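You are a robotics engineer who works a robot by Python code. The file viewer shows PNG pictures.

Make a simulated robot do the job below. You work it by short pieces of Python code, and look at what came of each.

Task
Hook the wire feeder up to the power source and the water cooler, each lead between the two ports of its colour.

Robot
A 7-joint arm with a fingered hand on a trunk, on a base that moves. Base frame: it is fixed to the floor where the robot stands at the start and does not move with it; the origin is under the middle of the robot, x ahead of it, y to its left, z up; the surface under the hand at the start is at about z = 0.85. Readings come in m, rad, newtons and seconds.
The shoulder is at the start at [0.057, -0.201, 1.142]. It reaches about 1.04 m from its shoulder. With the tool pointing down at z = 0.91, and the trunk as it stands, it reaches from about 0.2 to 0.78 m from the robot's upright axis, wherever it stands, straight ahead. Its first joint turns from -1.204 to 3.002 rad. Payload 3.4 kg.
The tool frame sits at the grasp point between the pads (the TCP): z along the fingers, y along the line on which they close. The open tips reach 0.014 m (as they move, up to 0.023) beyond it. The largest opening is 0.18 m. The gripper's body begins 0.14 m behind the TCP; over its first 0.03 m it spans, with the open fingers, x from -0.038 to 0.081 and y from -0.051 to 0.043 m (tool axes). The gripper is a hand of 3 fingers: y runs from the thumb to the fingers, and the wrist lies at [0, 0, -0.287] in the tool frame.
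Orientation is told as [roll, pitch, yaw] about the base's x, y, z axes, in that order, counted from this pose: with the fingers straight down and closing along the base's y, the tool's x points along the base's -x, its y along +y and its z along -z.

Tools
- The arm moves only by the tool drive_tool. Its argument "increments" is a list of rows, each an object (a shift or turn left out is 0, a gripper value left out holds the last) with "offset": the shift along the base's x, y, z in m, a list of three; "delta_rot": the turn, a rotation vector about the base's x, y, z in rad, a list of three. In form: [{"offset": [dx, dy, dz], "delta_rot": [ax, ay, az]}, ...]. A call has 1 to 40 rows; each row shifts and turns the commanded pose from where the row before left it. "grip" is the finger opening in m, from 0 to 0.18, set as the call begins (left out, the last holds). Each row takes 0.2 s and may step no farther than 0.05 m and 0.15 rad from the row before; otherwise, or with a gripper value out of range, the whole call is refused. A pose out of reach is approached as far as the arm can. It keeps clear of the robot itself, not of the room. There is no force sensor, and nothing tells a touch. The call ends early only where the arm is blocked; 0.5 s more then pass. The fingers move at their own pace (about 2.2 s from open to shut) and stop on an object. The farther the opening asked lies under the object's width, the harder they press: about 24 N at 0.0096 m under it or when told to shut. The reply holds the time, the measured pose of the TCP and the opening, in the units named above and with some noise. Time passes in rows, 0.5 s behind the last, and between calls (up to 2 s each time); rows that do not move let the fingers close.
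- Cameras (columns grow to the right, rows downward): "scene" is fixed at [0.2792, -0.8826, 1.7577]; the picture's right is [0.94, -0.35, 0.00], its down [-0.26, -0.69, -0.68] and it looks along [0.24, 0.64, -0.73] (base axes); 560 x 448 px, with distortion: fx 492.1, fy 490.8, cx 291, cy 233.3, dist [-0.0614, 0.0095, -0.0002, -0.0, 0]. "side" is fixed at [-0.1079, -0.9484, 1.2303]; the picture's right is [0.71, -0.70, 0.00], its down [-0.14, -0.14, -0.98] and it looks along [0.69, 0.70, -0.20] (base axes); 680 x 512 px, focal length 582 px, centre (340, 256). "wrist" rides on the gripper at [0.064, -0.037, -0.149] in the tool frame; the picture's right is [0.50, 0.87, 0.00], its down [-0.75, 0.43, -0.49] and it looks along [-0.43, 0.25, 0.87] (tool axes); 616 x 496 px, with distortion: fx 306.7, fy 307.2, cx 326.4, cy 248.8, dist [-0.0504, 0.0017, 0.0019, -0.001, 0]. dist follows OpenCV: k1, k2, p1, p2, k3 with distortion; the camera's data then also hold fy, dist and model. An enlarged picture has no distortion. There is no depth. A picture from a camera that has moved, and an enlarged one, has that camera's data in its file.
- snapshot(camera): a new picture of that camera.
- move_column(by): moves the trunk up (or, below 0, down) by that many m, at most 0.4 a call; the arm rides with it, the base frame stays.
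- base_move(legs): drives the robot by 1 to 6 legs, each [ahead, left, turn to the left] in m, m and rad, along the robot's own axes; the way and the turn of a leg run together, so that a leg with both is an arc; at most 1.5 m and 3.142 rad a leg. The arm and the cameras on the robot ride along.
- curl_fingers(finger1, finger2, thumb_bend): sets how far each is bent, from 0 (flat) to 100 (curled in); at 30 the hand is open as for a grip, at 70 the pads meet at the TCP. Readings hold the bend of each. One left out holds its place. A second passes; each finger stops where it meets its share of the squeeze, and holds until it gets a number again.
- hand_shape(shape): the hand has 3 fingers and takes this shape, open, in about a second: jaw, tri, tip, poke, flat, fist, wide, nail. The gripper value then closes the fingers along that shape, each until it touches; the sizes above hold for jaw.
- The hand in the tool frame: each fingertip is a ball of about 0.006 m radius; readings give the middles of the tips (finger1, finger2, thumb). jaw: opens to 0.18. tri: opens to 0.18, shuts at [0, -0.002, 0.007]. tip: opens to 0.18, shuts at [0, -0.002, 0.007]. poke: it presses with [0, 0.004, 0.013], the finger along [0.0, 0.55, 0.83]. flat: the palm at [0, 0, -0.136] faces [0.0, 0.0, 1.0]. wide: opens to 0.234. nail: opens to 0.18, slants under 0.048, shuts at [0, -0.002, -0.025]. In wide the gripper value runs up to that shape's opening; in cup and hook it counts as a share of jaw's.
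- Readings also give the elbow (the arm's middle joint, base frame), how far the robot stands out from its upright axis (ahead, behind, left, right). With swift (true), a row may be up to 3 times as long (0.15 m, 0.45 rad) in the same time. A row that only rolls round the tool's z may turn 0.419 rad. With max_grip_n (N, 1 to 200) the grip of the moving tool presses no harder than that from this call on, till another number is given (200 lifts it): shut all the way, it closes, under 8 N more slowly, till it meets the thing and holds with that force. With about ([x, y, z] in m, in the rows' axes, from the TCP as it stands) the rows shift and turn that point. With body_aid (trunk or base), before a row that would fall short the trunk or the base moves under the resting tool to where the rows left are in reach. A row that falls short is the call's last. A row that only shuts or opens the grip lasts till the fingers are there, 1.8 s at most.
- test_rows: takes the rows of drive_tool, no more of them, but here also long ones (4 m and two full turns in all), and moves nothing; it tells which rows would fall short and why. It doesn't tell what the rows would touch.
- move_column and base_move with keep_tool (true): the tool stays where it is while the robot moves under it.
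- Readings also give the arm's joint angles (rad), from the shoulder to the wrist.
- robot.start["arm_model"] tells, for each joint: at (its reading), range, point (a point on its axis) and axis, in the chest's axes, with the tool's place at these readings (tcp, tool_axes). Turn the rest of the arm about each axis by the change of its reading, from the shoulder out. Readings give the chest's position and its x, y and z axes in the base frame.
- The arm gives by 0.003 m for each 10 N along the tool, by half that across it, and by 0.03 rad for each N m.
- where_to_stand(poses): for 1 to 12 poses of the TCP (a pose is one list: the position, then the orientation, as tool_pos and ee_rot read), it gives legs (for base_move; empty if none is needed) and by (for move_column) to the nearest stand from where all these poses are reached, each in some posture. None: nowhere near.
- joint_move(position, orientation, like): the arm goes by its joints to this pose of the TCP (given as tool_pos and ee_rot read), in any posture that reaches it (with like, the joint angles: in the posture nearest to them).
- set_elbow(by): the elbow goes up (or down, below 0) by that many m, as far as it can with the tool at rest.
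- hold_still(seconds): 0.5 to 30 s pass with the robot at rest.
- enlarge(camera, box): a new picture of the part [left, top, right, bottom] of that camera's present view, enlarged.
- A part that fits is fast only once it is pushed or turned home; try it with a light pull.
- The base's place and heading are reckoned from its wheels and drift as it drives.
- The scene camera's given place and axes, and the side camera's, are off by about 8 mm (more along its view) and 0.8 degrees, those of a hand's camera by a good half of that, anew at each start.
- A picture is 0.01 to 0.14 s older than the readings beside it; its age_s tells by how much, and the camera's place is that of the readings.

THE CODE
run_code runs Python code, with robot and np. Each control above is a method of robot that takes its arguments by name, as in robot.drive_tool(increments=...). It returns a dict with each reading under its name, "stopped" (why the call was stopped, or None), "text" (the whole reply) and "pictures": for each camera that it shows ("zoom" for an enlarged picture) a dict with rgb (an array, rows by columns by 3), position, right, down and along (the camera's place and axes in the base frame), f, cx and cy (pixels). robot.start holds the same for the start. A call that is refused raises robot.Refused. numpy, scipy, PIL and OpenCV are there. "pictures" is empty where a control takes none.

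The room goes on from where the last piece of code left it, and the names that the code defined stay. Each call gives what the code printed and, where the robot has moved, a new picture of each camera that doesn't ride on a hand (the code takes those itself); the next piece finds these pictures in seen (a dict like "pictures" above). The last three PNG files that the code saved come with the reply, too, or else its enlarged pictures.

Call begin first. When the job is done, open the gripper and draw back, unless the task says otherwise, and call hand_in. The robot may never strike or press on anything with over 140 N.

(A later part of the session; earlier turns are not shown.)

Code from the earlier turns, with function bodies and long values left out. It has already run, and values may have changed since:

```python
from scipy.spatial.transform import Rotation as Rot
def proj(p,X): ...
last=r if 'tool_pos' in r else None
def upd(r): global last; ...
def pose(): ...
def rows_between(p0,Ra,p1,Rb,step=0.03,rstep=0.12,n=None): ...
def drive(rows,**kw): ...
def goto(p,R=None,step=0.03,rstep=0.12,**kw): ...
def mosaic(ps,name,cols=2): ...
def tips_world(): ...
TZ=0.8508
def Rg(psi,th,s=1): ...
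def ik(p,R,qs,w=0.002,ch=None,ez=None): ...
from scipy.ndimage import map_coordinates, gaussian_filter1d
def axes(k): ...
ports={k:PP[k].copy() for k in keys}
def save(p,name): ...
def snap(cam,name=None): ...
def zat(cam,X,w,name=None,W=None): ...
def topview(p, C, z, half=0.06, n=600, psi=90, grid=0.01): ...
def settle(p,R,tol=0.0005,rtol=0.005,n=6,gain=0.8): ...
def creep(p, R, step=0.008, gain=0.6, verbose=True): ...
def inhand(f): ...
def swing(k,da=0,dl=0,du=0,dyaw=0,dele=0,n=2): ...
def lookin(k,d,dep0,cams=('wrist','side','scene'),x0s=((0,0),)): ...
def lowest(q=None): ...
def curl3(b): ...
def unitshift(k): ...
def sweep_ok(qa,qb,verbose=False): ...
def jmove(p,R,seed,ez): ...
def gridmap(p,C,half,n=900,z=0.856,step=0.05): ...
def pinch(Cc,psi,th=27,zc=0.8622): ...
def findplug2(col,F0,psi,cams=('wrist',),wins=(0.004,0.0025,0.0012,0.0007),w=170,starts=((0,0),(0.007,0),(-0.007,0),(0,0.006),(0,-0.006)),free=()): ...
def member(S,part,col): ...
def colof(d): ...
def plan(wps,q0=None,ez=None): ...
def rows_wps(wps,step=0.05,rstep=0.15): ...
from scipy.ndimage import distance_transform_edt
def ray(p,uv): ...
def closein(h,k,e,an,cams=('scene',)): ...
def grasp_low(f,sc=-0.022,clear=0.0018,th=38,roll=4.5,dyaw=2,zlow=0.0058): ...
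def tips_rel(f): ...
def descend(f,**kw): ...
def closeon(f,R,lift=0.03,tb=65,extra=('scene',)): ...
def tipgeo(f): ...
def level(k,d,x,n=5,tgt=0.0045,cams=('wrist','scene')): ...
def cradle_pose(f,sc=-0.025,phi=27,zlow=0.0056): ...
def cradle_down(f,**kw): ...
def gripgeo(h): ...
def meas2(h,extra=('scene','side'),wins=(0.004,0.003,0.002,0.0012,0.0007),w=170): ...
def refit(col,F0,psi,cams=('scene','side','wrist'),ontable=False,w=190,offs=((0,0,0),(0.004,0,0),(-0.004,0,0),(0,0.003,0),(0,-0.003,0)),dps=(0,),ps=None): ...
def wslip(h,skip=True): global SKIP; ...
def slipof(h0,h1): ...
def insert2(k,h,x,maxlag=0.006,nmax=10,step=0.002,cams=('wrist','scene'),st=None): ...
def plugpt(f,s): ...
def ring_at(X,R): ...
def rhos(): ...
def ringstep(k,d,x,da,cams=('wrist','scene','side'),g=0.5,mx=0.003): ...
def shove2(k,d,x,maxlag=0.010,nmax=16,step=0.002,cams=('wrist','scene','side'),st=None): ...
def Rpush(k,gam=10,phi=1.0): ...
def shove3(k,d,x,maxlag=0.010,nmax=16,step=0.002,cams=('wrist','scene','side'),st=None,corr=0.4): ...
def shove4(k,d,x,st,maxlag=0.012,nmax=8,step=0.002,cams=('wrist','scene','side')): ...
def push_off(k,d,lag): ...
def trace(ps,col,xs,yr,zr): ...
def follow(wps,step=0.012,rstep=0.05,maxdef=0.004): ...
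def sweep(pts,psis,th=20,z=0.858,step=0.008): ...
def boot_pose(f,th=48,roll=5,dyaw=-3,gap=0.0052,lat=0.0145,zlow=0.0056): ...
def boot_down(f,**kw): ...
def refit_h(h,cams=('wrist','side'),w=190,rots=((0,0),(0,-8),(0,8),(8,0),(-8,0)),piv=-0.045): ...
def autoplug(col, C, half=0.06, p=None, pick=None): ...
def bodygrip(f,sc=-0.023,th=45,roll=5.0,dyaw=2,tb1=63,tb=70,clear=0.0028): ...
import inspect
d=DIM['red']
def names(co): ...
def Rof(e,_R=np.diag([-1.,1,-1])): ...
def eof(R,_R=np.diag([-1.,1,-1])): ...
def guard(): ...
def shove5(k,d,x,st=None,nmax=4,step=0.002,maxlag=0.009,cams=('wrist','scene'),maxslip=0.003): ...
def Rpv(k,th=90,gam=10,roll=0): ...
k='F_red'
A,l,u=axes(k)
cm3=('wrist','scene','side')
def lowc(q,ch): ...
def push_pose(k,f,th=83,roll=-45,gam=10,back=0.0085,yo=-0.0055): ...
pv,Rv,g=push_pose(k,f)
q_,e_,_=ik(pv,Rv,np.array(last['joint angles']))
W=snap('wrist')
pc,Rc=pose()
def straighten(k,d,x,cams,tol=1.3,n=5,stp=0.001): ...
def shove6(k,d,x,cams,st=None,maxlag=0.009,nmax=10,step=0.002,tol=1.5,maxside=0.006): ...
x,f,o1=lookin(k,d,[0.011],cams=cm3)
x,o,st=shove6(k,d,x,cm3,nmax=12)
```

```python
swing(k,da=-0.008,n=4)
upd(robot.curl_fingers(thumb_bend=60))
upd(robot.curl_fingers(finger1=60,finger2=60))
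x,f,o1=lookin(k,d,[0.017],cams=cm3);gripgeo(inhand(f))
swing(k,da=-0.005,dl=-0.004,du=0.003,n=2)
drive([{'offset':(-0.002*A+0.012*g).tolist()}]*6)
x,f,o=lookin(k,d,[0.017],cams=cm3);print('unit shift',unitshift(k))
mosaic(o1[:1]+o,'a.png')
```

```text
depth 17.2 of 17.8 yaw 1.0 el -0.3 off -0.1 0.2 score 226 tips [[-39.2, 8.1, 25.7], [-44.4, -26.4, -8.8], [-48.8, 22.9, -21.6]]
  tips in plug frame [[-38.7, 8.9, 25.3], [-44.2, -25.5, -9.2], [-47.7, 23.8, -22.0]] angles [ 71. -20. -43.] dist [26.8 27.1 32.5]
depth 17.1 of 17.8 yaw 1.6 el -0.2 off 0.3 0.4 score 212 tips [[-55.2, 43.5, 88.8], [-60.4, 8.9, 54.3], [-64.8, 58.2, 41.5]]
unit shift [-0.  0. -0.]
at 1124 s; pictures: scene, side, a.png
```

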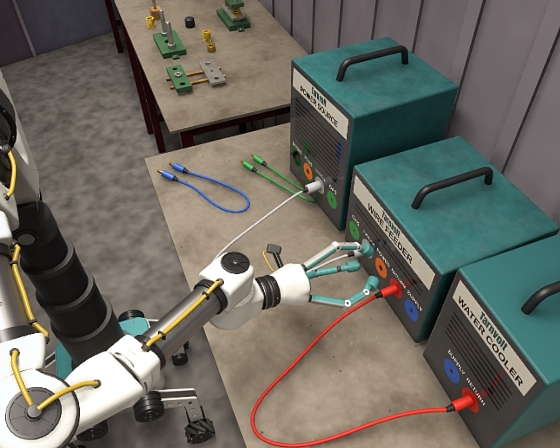

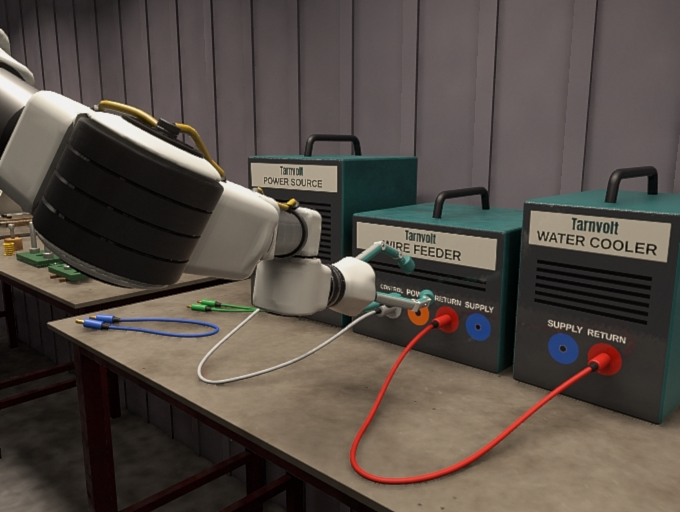

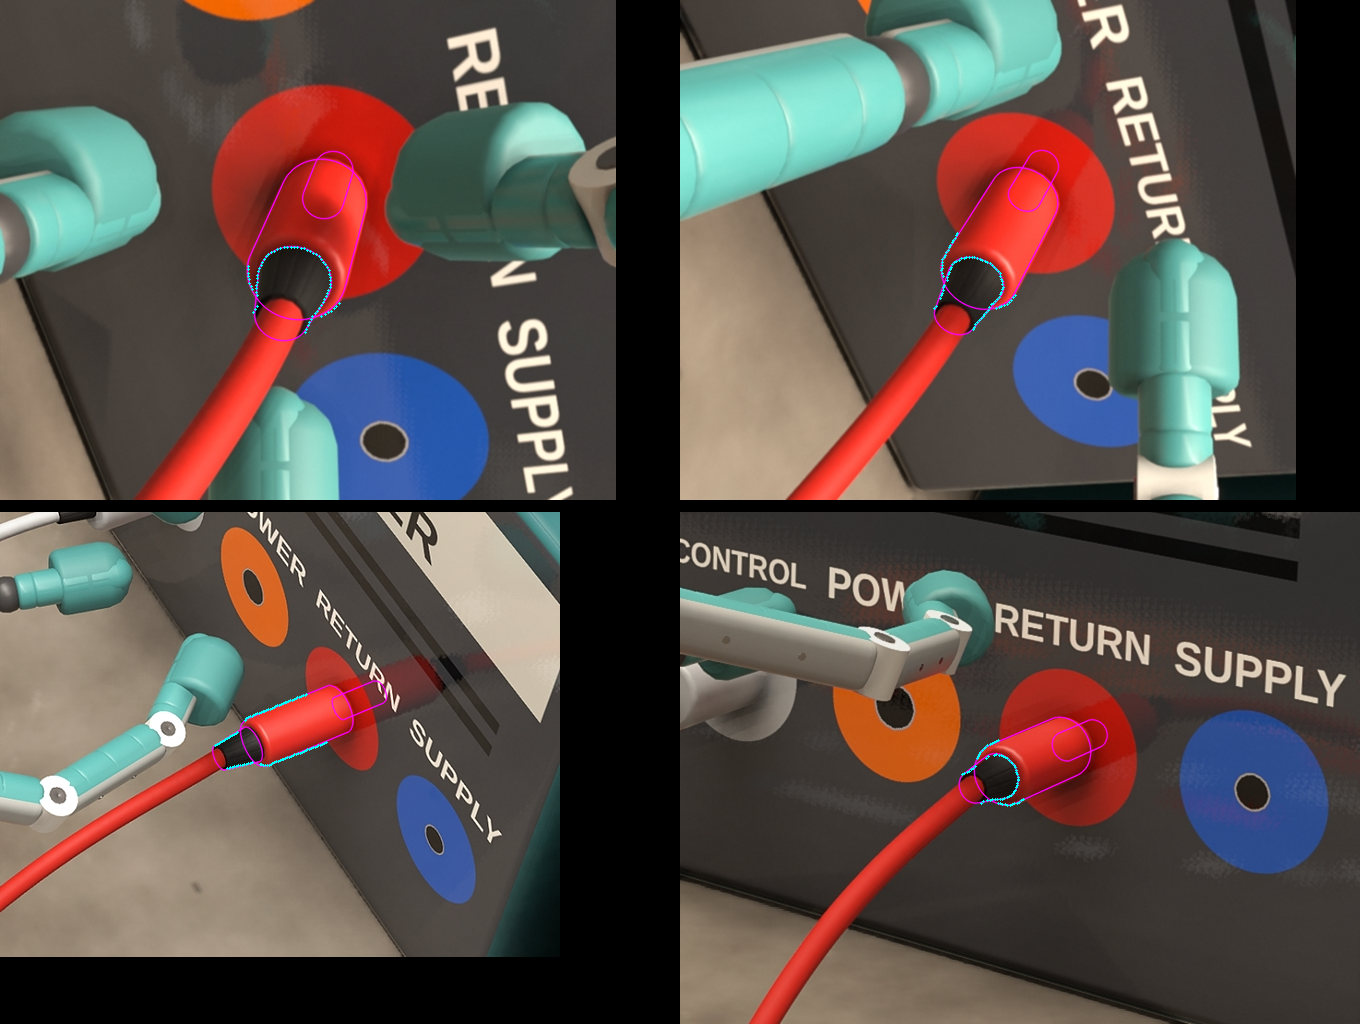

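```python
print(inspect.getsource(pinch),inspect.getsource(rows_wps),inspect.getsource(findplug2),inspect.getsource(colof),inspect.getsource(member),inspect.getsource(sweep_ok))
goto([0.56,-0.33,1.06],step=0.025)
jmove([0.55,-0.30,1.06],Rg(8,25),[0.1,1.05,-0.4,2.0,0.7,-1.2,2.1],1.15)
S=snap('scene');save(gridmap(S,[0.5,0.08],0.26),'a.png')
```

```text
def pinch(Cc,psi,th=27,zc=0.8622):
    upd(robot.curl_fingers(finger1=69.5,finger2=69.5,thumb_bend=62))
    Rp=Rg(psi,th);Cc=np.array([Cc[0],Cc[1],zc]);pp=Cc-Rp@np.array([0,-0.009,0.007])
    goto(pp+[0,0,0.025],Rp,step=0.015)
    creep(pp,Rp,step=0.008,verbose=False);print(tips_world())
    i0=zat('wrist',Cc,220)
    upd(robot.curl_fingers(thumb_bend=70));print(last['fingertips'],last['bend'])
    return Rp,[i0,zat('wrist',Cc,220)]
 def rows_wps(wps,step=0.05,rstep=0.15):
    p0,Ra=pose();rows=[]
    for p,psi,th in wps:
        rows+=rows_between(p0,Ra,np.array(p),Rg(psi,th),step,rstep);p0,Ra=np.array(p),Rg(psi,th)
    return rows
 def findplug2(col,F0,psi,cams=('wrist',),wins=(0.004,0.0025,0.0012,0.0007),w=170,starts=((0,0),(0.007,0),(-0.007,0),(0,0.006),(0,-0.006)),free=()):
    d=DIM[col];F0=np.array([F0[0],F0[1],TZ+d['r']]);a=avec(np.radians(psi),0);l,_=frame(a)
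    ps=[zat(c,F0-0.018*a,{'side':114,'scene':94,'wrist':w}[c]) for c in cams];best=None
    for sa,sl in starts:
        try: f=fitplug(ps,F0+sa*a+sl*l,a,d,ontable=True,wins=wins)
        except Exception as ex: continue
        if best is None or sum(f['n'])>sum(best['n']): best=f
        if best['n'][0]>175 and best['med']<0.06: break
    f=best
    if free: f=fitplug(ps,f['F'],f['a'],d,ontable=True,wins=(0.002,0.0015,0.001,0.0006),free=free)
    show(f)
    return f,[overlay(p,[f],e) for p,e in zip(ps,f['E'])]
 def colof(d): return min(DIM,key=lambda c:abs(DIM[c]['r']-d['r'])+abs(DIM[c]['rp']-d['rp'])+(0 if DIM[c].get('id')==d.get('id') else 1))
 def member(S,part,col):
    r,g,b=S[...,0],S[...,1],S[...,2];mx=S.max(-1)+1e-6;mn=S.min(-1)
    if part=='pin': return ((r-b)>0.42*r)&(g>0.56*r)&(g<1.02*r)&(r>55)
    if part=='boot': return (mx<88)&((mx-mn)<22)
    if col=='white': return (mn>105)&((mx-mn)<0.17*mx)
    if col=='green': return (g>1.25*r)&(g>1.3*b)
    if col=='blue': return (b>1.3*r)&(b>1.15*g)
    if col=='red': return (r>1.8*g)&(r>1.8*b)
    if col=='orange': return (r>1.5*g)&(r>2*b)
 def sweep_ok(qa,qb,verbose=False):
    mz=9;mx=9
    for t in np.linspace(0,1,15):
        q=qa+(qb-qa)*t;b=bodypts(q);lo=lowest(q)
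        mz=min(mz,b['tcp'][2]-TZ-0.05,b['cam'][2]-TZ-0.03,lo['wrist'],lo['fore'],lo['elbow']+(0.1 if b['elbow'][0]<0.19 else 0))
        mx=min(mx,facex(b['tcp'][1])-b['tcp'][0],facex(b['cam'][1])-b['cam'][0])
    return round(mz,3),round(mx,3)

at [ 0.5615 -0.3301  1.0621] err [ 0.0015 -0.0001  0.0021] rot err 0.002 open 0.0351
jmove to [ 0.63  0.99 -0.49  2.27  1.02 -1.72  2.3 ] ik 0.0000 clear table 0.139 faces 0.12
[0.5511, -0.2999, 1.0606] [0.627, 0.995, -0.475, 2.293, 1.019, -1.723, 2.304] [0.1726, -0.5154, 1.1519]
at 1129 s; pictures: scene, side, a.png
```

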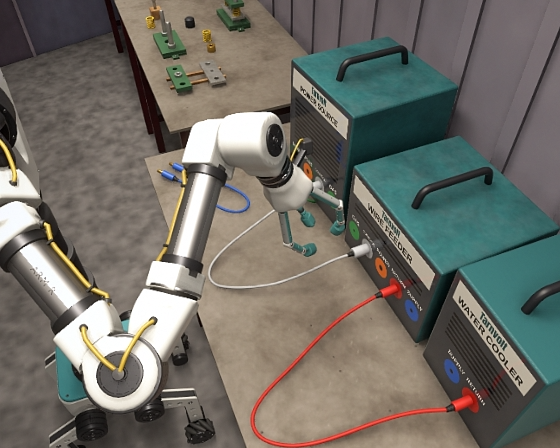

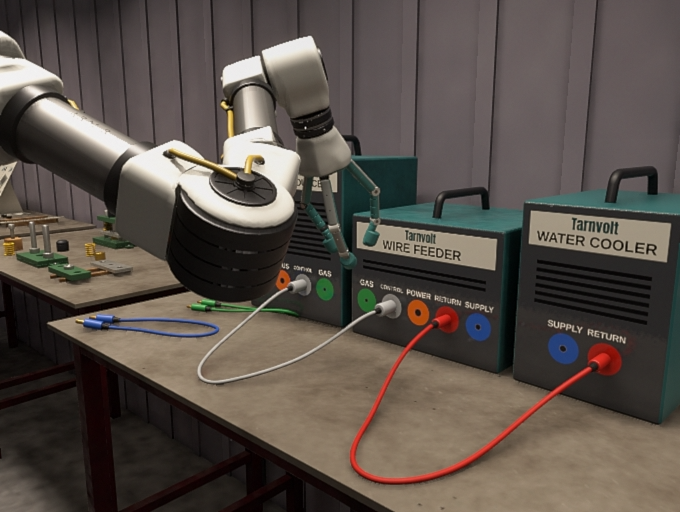

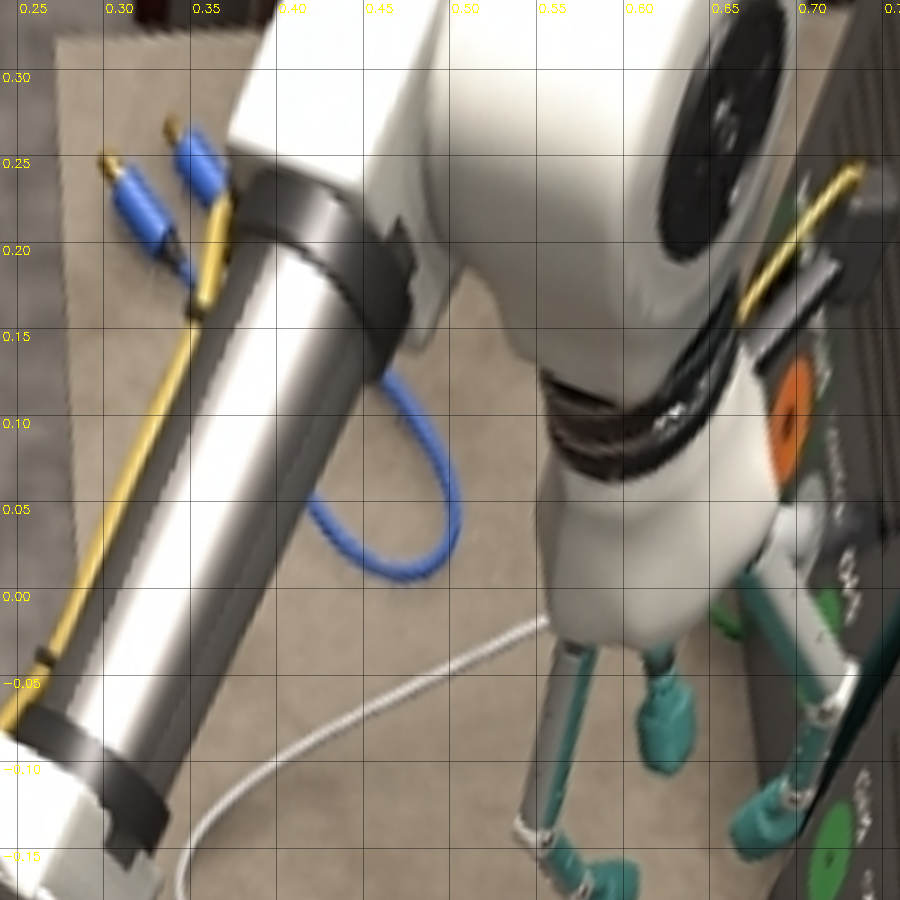

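```python
upd(robot.curl_fingers(finger1=69.5,finger2=69.5,thumb_bend=62))
plan([([0.50,-0.10,1.05],30,10),([0.49,0.0,0.97],40,5),([0.49,0.01,0.865],40,5),([0.46,0.05,1.25],40,5)])
goto([0.50,-0.10,1.05],Rg(30,10),step=0.04)
goto([0.485,0.0,0.96],Rg(40,5),step=0.03)
W=snap('wrist');save(gridmap(W,[0.48,0.1],0.2,z=0.8542),'a.png');save(W,'b.png');print(last['joint angles'],lowest())
```

```text
[0.5, -0.1, 1.05] 30 10 [ 0.99  0.61 -0.87  2.23  1.21 -1.99  2.37] 0.0000 elbow [ 0.31 -0.41  1.15] wrist [ 0.46 -0.12  1.33]
[0.49, 0.0, 0.97] 40 5 [ 0.97  0.4  -1.09  2.06  1.08 -1.92  2.28] 0.0000 elbow [ 0.33 -0.33  1.12] wrist [ 0.47 -0.02  1.26]
[0.49, 0.01, 0.865] 40 5 [ 0.86  0.4  -1.23  1.94  0.9  -1.74  2.21] 0.0000 elbow [ 0.3  -0.33  1.08] wrist [ 0.47 -0.01  1.15]
[0.46, 0.05, 1.25] 40 5 [ 1.67  0.29 -1.06  1.93  1.78 -1.99  2.57] 0.0000 elbow [ 0.39 -0.29  1.36] wrist [0.44 0.03 1.54]
at [ 0.5002 -0.0952  1.05  ] err [0.0002 0.0048 0.    ] rot err 0.004 open 0.0145
at [ 0.4838 -0.0032  0.9569] err [-0.0012 -0.0032 -0.0031] rot err 0.003 open 0.0145
[1.152, 0.499, -1.326, 2.1, 1.189, -1.726, 2.379] {'elbow': 0.231, 'wrist': 0.325, 'fore': 0.336}
at 1135 s; pictures: scene, side, a.png, b.png
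```

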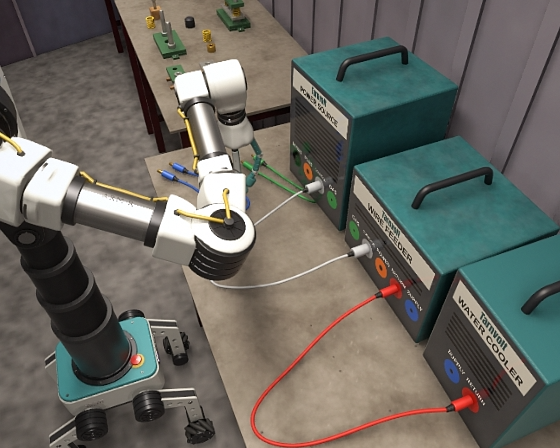

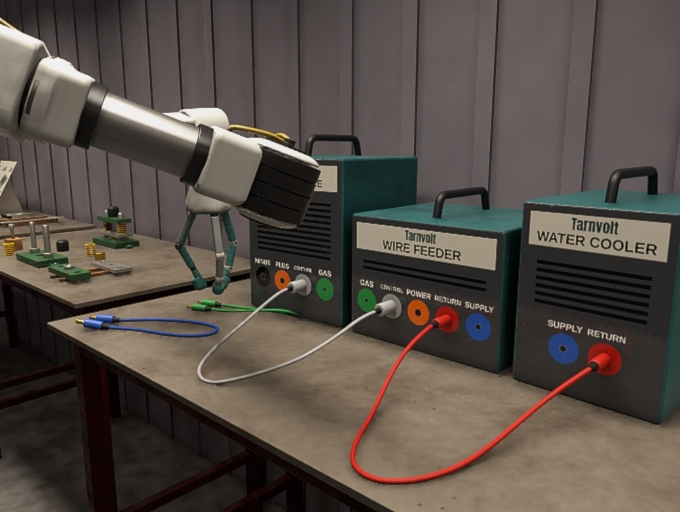

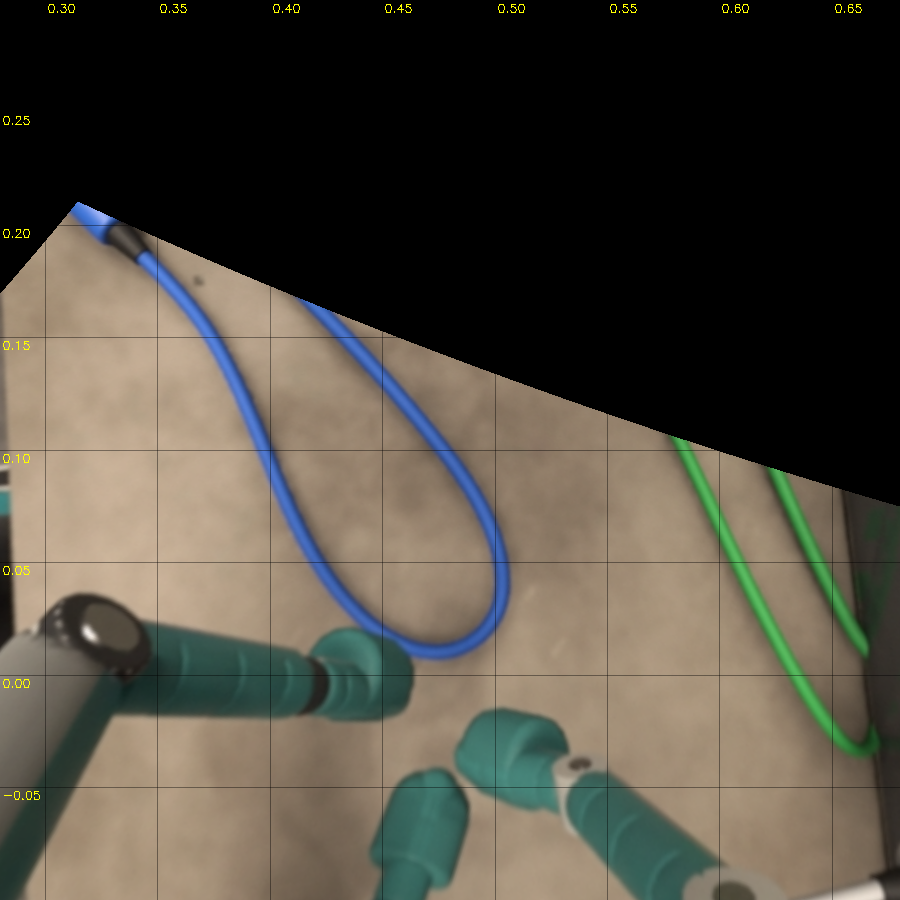

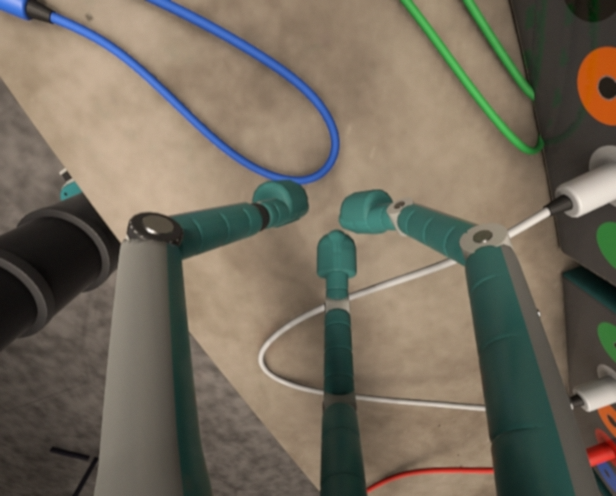

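```python
import linecache
ks_=[k_ for k_ in linecache.cache if not k_.startswith('/')]
print(len(ks_),ks_[-3:])
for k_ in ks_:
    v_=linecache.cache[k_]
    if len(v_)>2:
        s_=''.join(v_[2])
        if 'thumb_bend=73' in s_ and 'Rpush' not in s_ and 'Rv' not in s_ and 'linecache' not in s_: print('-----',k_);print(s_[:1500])
pw=zat('wrist',[0.48,0.02,0.856],150);pd_=zat('side',[0.48,0.02,0.856],114)
mosaic([pw,pd_],'a.png')
tr=trace([pw,pd_],'blue',[0.455,0.465,0.475,0.485,0.495],(0.0,0.03),(0.85,0.875))
```

```text
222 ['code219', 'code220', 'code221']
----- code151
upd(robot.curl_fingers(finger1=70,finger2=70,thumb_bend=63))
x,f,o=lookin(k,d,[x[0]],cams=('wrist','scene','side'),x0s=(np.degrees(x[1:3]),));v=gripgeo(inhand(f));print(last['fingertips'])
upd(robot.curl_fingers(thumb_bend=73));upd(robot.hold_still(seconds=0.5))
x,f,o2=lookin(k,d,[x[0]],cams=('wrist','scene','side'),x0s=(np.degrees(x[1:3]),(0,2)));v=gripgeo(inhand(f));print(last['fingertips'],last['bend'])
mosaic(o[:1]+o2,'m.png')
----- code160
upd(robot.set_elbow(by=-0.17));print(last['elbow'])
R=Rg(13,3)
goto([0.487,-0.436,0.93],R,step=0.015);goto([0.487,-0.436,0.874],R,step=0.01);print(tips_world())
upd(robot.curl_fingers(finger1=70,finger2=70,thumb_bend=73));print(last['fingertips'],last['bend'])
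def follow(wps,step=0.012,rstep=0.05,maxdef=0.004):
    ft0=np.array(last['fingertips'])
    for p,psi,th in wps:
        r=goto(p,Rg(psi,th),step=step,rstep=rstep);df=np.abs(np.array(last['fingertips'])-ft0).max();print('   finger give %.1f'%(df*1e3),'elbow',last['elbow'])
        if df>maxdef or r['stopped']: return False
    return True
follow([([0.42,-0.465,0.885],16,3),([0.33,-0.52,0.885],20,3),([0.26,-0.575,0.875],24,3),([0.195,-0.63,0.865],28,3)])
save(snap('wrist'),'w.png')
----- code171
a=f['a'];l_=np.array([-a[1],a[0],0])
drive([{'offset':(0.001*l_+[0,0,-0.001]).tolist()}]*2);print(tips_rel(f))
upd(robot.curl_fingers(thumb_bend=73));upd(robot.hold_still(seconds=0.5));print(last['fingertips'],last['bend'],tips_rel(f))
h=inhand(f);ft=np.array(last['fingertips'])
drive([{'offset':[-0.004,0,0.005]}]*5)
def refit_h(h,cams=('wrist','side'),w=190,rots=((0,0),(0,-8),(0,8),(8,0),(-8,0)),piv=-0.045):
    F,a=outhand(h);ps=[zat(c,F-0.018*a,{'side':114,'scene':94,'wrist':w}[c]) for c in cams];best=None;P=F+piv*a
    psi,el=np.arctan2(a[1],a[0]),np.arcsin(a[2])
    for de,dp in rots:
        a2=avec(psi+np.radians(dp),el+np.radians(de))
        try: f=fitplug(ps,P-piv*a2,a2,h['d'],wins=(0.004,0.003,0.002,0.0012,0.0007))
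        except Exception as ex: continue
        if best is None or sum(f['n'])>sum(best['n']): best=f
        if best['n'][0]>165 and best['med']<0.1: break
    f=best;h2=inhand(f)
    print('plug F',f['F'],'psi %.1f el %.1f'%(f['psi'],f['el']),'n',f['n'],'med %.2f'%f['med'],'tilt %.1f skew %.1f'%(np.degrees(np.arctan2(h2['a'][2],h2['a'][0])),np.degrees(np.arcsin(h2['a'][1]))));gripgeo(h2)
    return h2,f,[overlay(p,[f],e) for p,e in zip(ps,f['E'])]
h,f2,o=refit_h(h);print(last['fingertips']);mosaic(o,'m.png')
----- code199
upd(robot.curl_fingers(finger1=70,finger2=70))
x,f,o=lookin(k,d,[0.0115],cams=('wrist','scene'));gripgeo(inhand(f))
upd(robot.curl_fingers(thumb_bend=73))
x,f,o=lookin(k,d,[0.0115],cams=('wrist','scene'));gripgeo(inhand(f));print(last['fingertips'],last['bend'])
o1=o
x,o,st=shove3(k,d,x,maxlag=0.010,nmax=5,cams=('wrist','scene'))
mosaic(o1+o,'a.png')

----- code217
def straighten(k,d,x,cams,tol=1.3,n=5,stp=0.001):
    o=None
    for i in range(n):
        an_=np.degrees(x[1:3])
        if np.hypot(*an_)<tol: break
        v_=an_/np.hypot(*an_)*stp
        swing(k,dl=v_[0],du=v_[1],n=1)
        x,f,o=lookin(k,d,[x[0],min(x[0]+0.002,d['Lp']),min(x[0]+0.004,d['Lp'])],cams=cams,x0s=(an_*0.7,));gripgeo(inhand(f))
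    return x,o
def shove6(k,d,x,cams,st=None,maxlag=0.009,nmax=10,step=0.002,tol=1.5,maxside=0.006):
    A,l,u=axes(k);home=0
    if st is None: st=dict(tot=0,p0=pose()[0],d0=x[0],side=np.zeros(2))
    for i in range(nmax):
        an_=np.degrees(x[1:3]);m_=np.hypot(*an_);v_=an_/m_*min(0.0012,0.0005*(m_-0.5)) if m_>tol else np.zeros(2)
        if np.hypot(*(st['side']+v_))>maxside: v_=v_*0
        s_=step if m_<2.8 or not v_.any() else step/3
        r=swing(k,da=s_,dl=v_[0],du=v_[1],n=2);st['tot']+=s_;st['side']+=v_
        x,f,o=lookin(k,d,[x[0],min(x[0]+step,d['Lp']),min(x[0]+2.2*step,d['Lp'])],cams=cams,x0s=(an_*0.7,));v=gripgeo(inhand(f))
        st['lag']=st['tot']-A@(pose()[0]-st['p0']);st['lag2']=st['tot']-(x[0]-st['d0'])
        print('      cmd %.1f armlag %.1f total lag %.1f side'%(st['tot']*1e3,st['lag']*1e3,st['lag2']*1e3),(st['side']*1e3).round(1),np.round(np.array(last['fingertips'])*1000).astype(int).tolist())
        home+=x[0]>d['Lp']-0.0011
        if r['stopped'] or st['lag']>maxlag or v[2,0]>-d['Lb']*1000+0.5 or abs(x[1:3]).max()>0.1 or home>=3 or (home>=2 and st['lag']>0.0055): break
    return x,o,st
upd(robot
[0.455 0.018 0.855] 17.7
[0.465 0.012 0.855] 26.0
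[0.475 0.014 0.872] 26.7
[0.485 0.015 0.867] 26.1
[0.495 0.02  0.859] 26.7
at 1135 s; pictures: a.png
```

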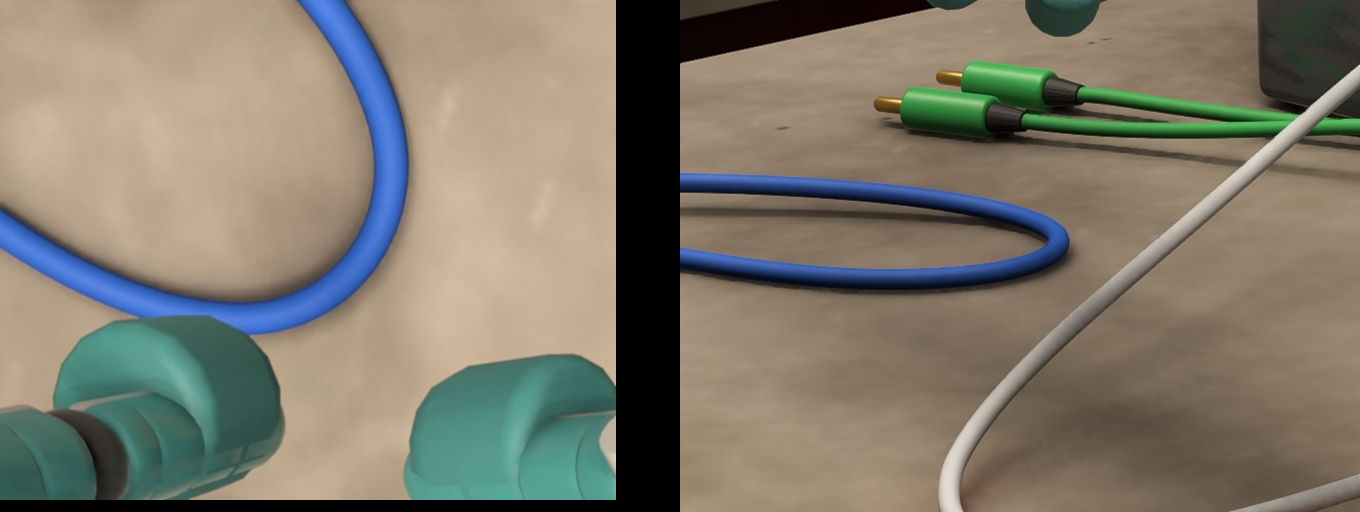

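```python
def tracey(ps,col,ys,xr,zr):
    sd_=[]
    for p_ in ps:
        m=member(p_['rgb'].astype(float),'body',col);sd_.append(distance_transform_edt(m)-distance_transform_edt(~m))
    out=[]
    for yy in ys:
        Xx,Z=np.meshgrid(np.arange(*xr,0.0005),np.arange(*zr,0.0005));X=np.c_[Xx.ravel(),np.full(Xx.size,yy),Z.ravel()];s=[]
        for p_,D in zip(ps,sd_):
            uv=proj(p_,X);s.append(map_coordinates(D/D.max(),[uv[:,1]-.5,uv[:,0]-.5],order=1,cval=-1.0))
        s=np.sum(np.maximum(s,-1),0);i=s.argmax();out.append(X[i]);print(X[i].round(4),'h %.1f'%((X[i][2]-TZ)*1000),round(s[i],2))
    return np.array(out)
pw=zat('wrist',[0.47,0.08,0.856],230);pd_=zat('side',[0.47,0.07,0.856],114)
tr=tracey([pw,pd_],'blue',np.arange(0.03,0.15,0.01),(0.44,0.52),(0.852,0.872))
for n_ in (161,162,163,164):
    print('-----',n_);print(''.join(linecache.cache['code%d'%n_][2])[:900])
```

```text
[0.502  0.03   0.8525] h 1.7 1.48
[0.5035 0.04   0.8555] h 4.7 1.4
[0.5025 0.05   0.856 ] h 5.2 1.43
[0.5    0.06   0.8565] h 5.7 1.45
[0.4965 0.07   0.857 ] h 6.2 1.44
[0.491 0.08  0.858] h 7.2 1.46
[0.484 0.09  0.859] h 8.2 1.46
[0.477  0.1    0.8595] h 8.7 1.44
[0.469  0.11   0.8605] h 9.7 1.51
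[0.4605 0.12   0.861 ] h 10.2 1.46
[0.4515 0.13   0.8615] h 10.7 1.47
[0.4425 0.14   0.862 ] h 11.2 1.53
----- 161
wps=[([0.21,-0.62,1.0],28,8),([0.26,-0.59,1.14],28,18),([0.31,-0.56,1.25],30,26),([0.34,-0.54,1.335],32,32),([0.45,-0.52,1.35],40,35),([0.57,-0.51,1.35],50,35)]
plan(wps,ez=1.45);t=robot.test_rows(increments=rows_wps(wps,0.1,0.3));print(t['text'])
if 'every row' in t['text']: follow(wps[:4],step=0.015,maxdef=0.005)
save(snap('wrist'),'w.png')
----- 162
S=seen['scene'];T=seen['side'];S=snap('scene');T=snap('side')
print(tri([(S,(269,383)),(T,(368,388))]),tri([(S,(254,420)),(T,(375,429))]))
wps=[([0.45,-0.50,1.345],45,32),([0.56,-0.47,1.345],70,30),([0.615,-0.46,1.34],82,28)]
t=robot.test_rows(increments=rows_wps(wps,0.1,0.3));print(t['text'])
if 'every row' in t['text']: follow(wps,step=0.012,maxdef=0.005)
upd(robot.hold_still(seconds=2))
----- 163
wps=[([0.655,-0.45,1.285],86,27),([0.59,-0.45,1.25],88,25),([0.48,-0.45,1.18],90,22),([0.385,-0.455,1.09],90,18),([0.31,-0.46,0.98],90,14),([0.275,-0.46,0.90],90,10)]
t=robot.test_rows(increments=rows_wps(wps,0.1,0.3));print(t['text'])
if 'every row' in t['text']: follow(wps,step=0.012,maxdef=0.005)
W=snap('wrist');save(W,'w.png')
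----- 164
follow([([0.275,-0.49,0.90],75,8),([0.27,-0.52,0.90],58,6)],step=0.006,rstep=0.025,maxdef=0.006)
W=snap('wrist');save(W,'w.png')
at 1135 s; pictures: 2573_zoom.png, 2574_zoom.png
```

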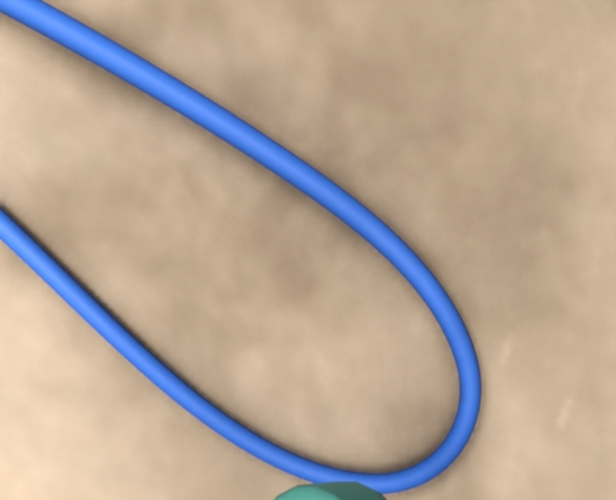

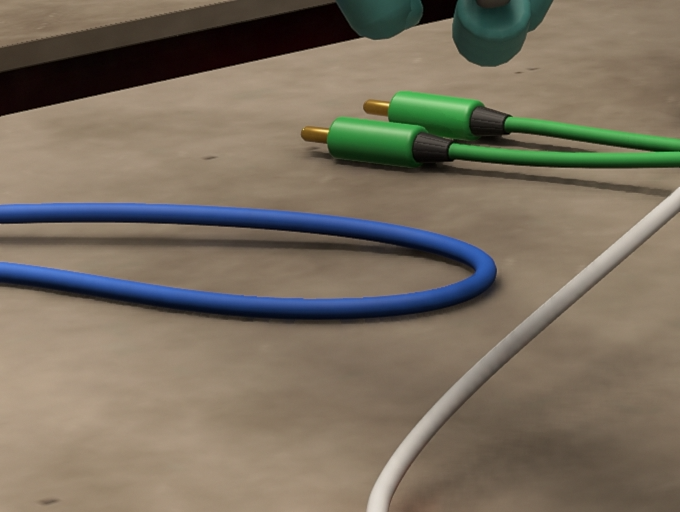

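```python
Cc=np.array([0.465,0.115,TZ+0.0058]);Re=Rg(130,2)
plan([([0.465,0.115,0.93],130,2),([0.465,0.115,0.865],130,2)])
goto([0.47,0.10,0.95],Re,step=0.03,rstep=0.14)
pe=Cc-Re@np.array([0,-0.008,0.0075])
goto(pe+[0,0,0.03],Re,step=0.02)
i0=zat('wrist',Cc,260)
creep(pe,Re,step=0.008,verbose=False);settle(pe,Re,tol=0.0008,n=2,gain=0.6);print(tips_world()-[0,0,TZ],last['joint angles'])
i1=zat('wrist',Cc,260);i2=zat('side',Cc,114)
mosaic([i0,i1,i2],'a.png')
```

```text
[0.465, 0.115, 0.93] 130 2 [ 1.26  0.21 -1.5   1.83  1.29 -1.63  0.91] 0.0000 elbow [ 0.39 -0.25  1.2 ] wrist [0.47 0.11 1.22]
[0.465, 0.115, 0.865] 130 2 [ 1.18  0.2  -1.58  1.77  1.2  -1.54  0.87] 0.0000 elbow [ 0.37 -0.25  1.17] wrist [0.47 0.11 1.15]
at [0.4702 0.0994 0.9507] err [ 0.0002 -0.0006  0.0007] rot err 0.003 open 0.0145
at [0.4731 0.1185 0.8954] err [ 0.0018 -0.0014  0.0013] rot err 0.002 open 0.0145
settled 1 err mm [ 1.  -0.4 -0.6] rot [ 0.002 -0.005  0.   ]
[[0.4681 0.1292 0.0067]
 [0.4795 0.1172 0.0064]
 [0.451  0.1048 0.0069]] [1.19, 0.183, -1.58, 1.745, 1.206, -1.538, 0.867]
at 1145 s; pictures: scene, side, a.png
```

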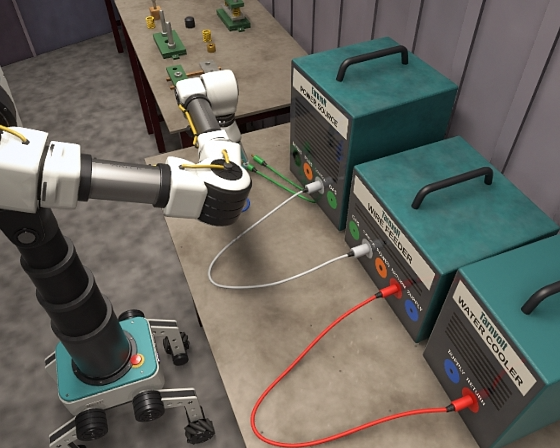

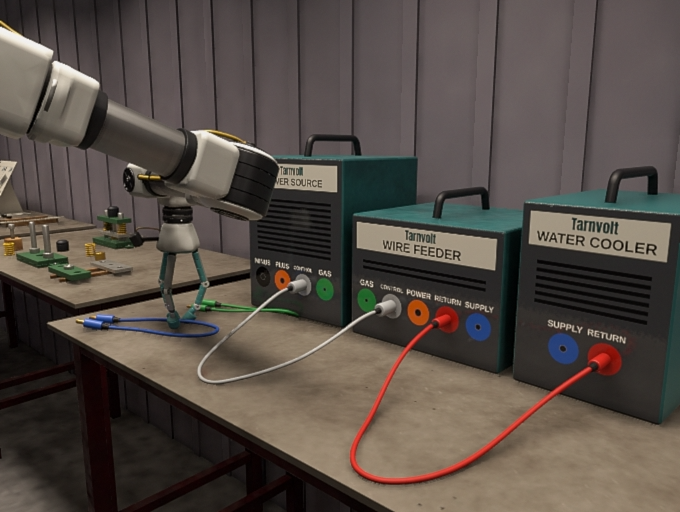

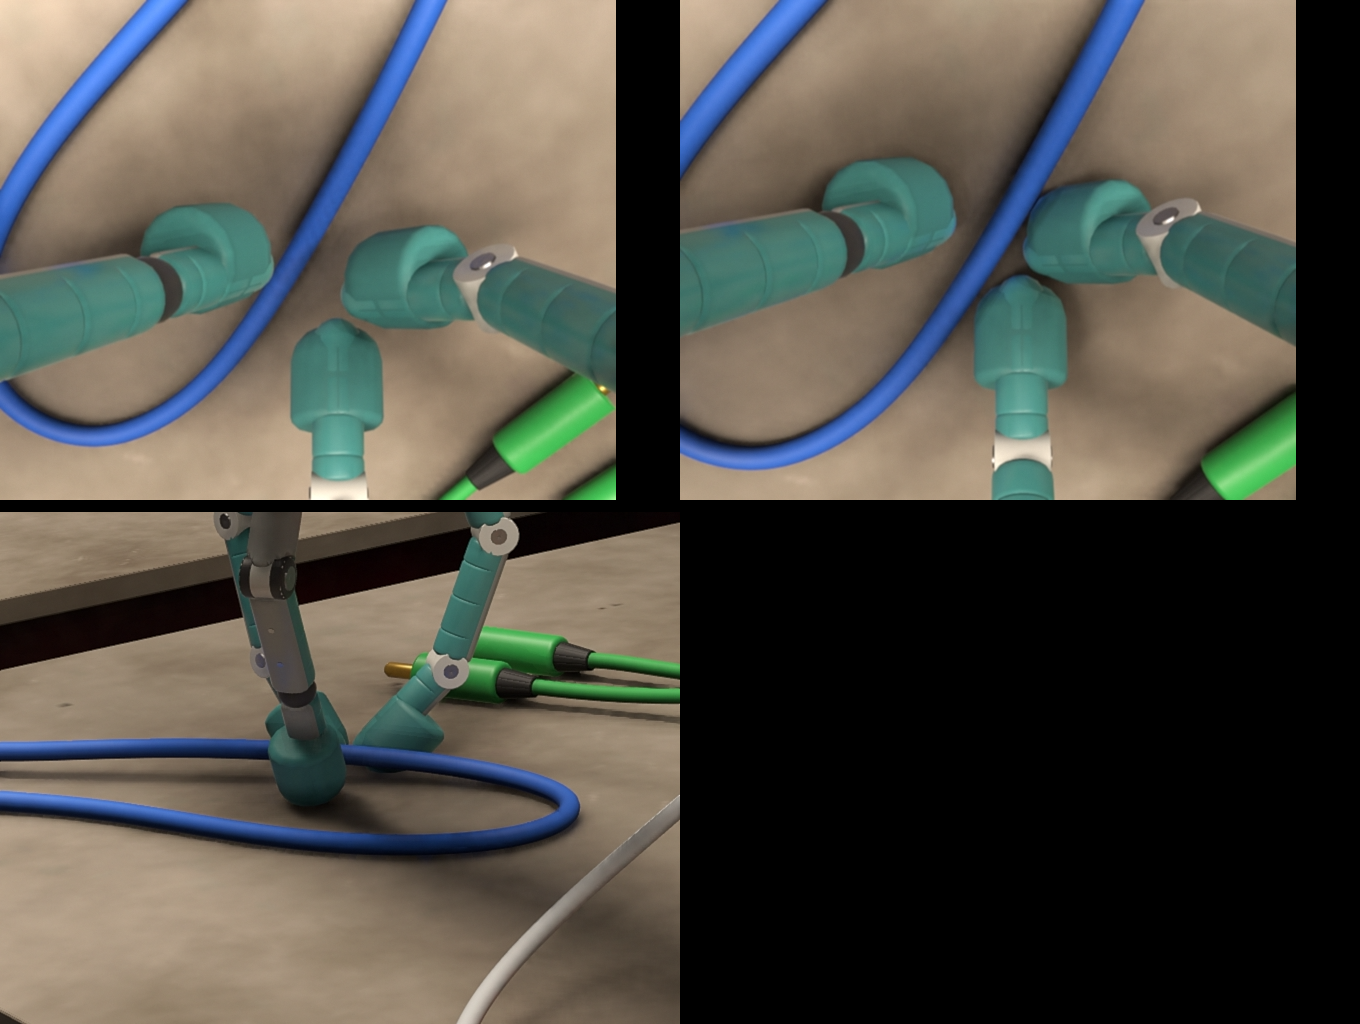

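```python
drive([{'offset':[0,0,-0.0008]}])
upd(robot.curl_fingers(finger1=70,finger2=70))
upd(robot.curl_fingers(thumb_bend=71));print(last['fingertips'],last['bend'],tips_world()-[0,0,TZ])
i0=zat('wrist',Cc,200);i1=zat('side',Cc,114)
drive([{'offset':[0,0,0.004]}]*2);print(last['fingertips'],last['bend'])
i2=zat('wrist',Cc,200);i3=zat('side',Cc,114)
mosaic([i0,i1,i2,i3],'a.png')
```

```text
[[0.0065, 0.0031, 0.0059], [-0.0065, 0.0011, 0.0074], [-0.0002, -0.0177, 0.0081]] [70.0, 70.0, 66.0] [[0.468  0.1278 0.0089]
 [0.4748 0.1166 0.007 ]
 [0.4563 0.1093 0.0066]]
[[0.0065, 0.0031, 0.0059], [-0.0062, 0.0023, 0.007], [-0.0002, -0.0177, 0.0081]] [70.0, 70.0, 67.0]
at 1149 s; pictures: scene, side, a.png
```

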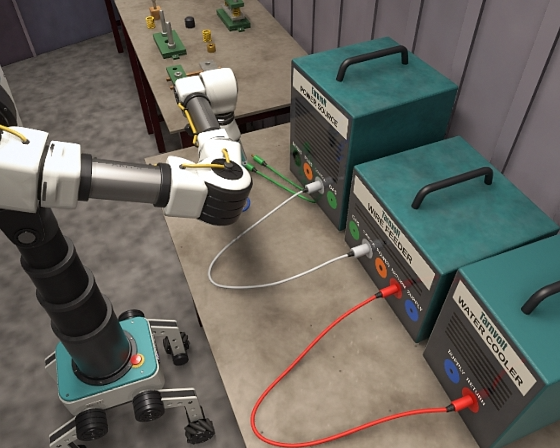

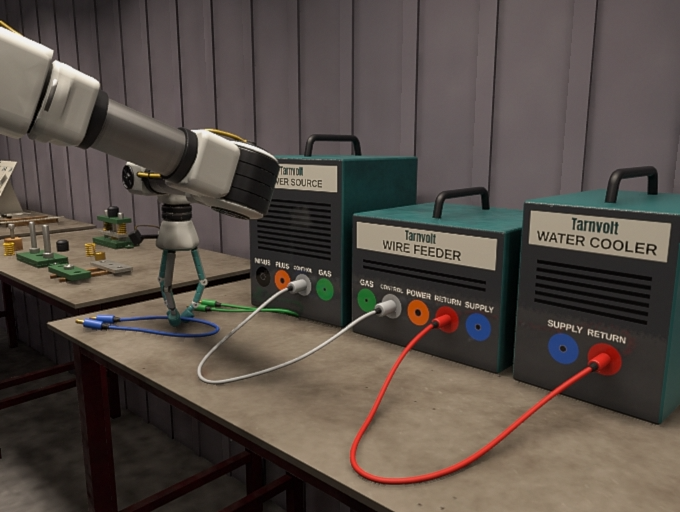

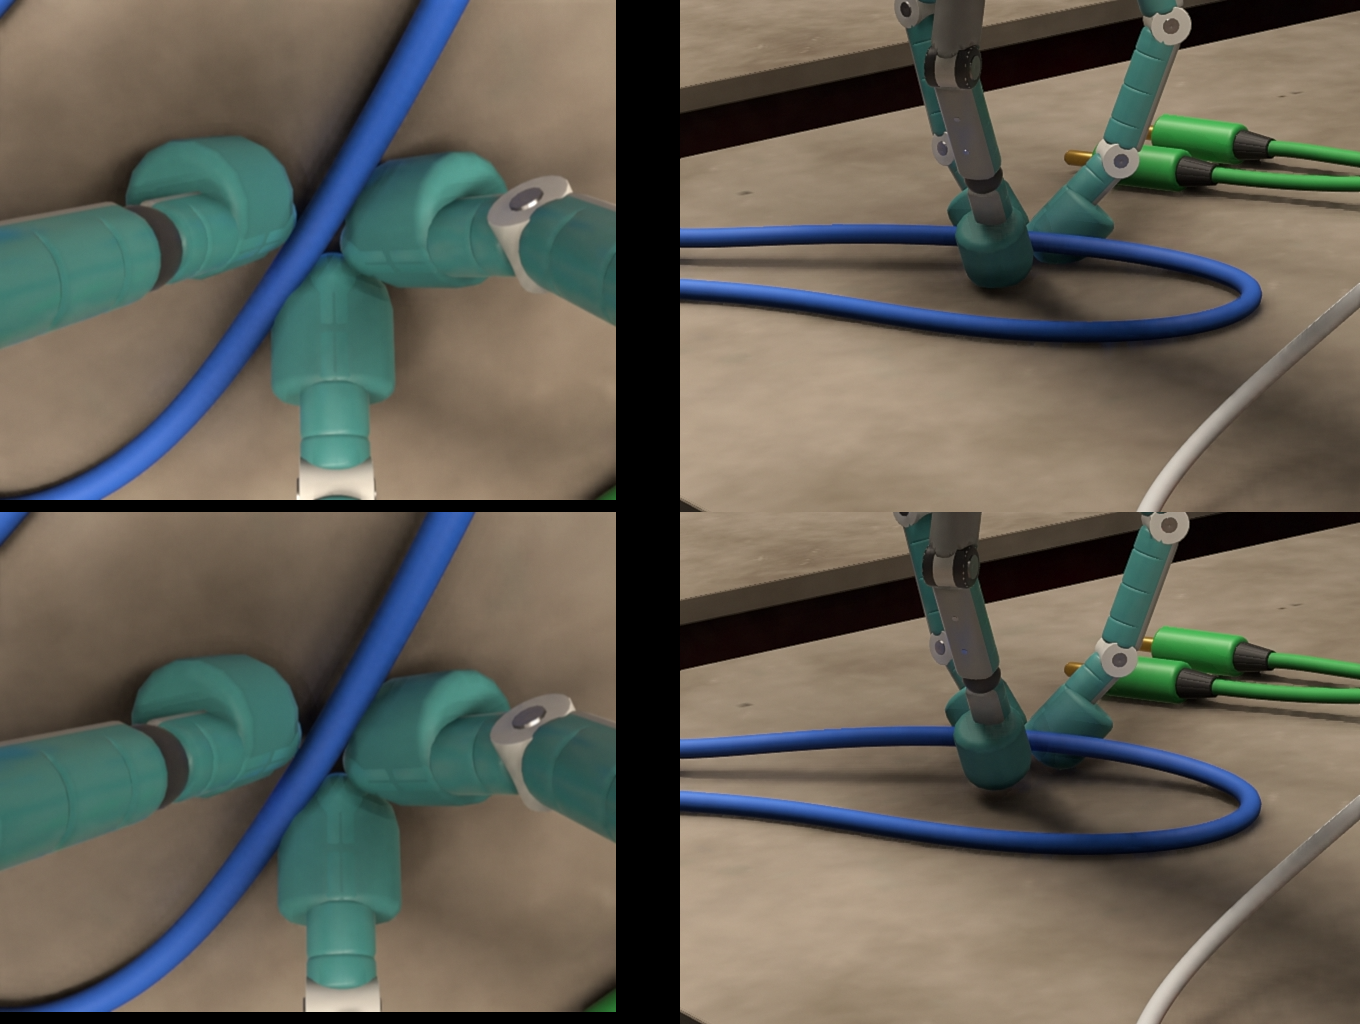

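```python
drive([{'offset':[0,0,-0.003]}]*2)
upd(robot.curl_fingers(thumb_bend=62))
drive([{'offset':[0,0,0.01]}]*3)
Cc=np.array([0.503,0.042,TZ+0.0055]);Re=Rg(88,2);pe=Cc-Re@np.array([0,-0.009,0.0075])
goto(pe+[0,0,0.028],Re,step=0.02,rstep=0.12)
W=snap('wrist');im,mp_=topview(W,Cc,TZ+0.004,half=0.05,n=500,psi=90);im[250,:]=255;im[:,250]=255
mosaic([zat('wrist',Cc,260),im],'a.png');print(tips_world())
```

```text
at [0.5124 0.0403 0.8933] err [ 0.0004 -0.0011  0.0015] rot err 0.002 open 0.0134
[[0.5157 0.0469 0.8876]
 [0.5148 0.0335 0.8852]
 [0.4874 0.0419 0.8853]]
at 1154 s; pictures: scene, side, a.png
```

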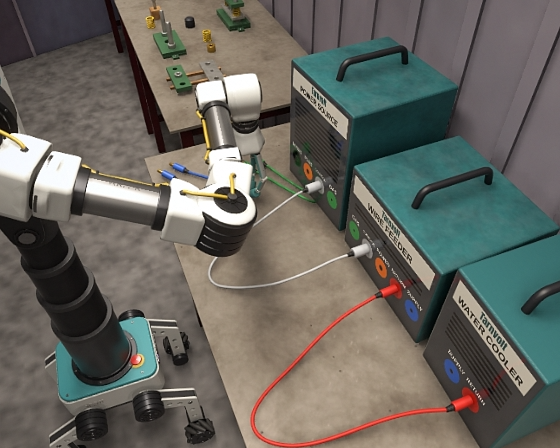

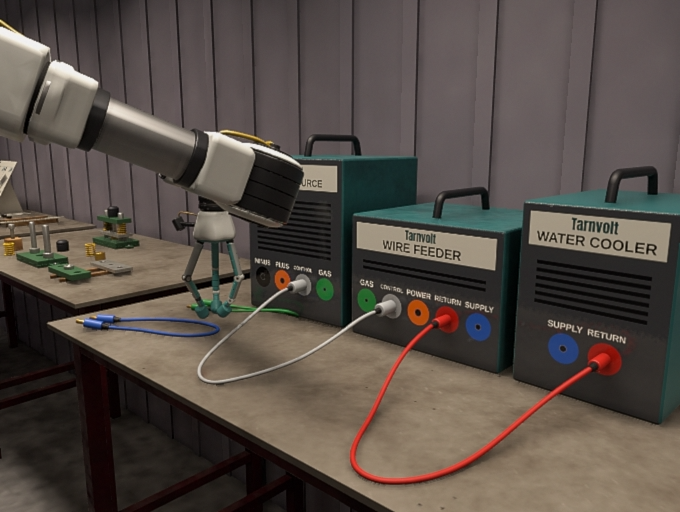

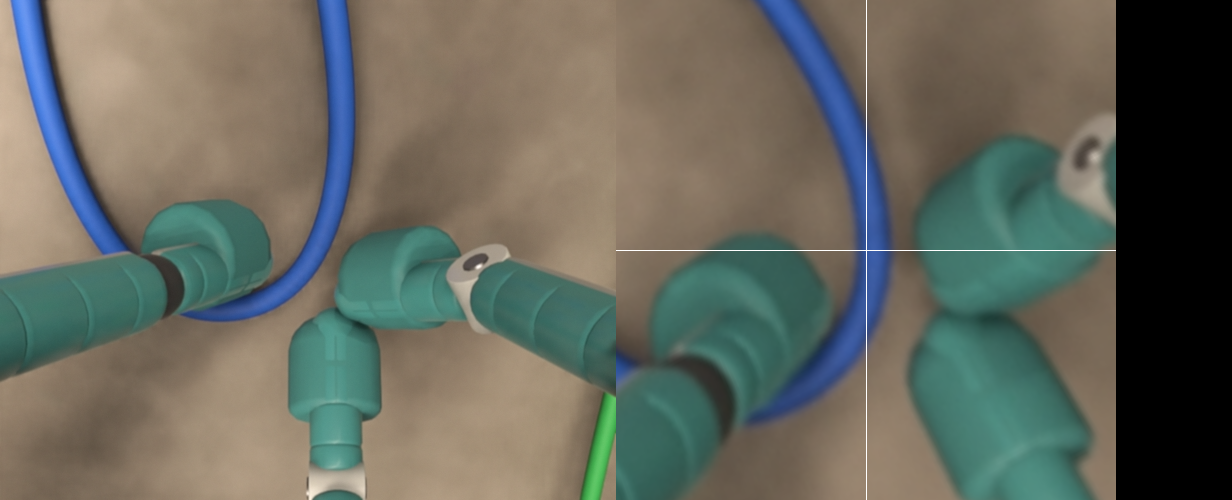

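```python
pe=pe+[0.001,0,0]
creep(pe,Re,step=0.008,verbose=False);settle(pe,Re,tol=0.0008,n=2,gain=0.6);print(tips_world()-[0,0,TZ])
dz=np.clip(TZ+0.0052-tips_world()[:,2].mean(),-0.002,0)
if dz<-0.0005: drive([{'offset':[0,0,dz]}])
upd(robot.curl_fingers(thumb_bend=72));print(last['fingertips'],last['bend'],tips_world()-[0,0,TZ])
i0=zat('wrist',Cc,200);i1=zat('side',Cc,114)
drive([{'offset':[0,0,0.005]}]*6);print(last['fingertips'],last['bend'])
i2=zat('wrist',pose()[0],200);i3=zat('side',pose()[0],114)
mosaic([i0,i1,i2,i3],'a.png')
```

```text
settled 1 err mm [ 1.7 -0.5 -1.1] rot [-0.001 -0.005  0.001]
[[0.5139 0.0482 0.0065]
 [0.5141 0.0369 0.0068]
 [0.4862 0.0436 0.0062]]
[[0.0052, 0.0037, 0.0081], [-0.0048, 0.0049, 0.0057], [0.0006, -0.0123, 0.0077]] [69.0, 70.0, 68.0] [[0.5147 0.0482 0.0062]
 [0.5156 0.0381 0.0082]
 [0.4986 0.0441 0.0065]]
[[0.0063, 0.0049, 0.0082], [-0.0059, 0.0048, 0.0072], [0.0008, -0.0112, 0.009]] [69.0, 70.0, 69.0]
at 1164 s; pictures: scene, side, a.png
```

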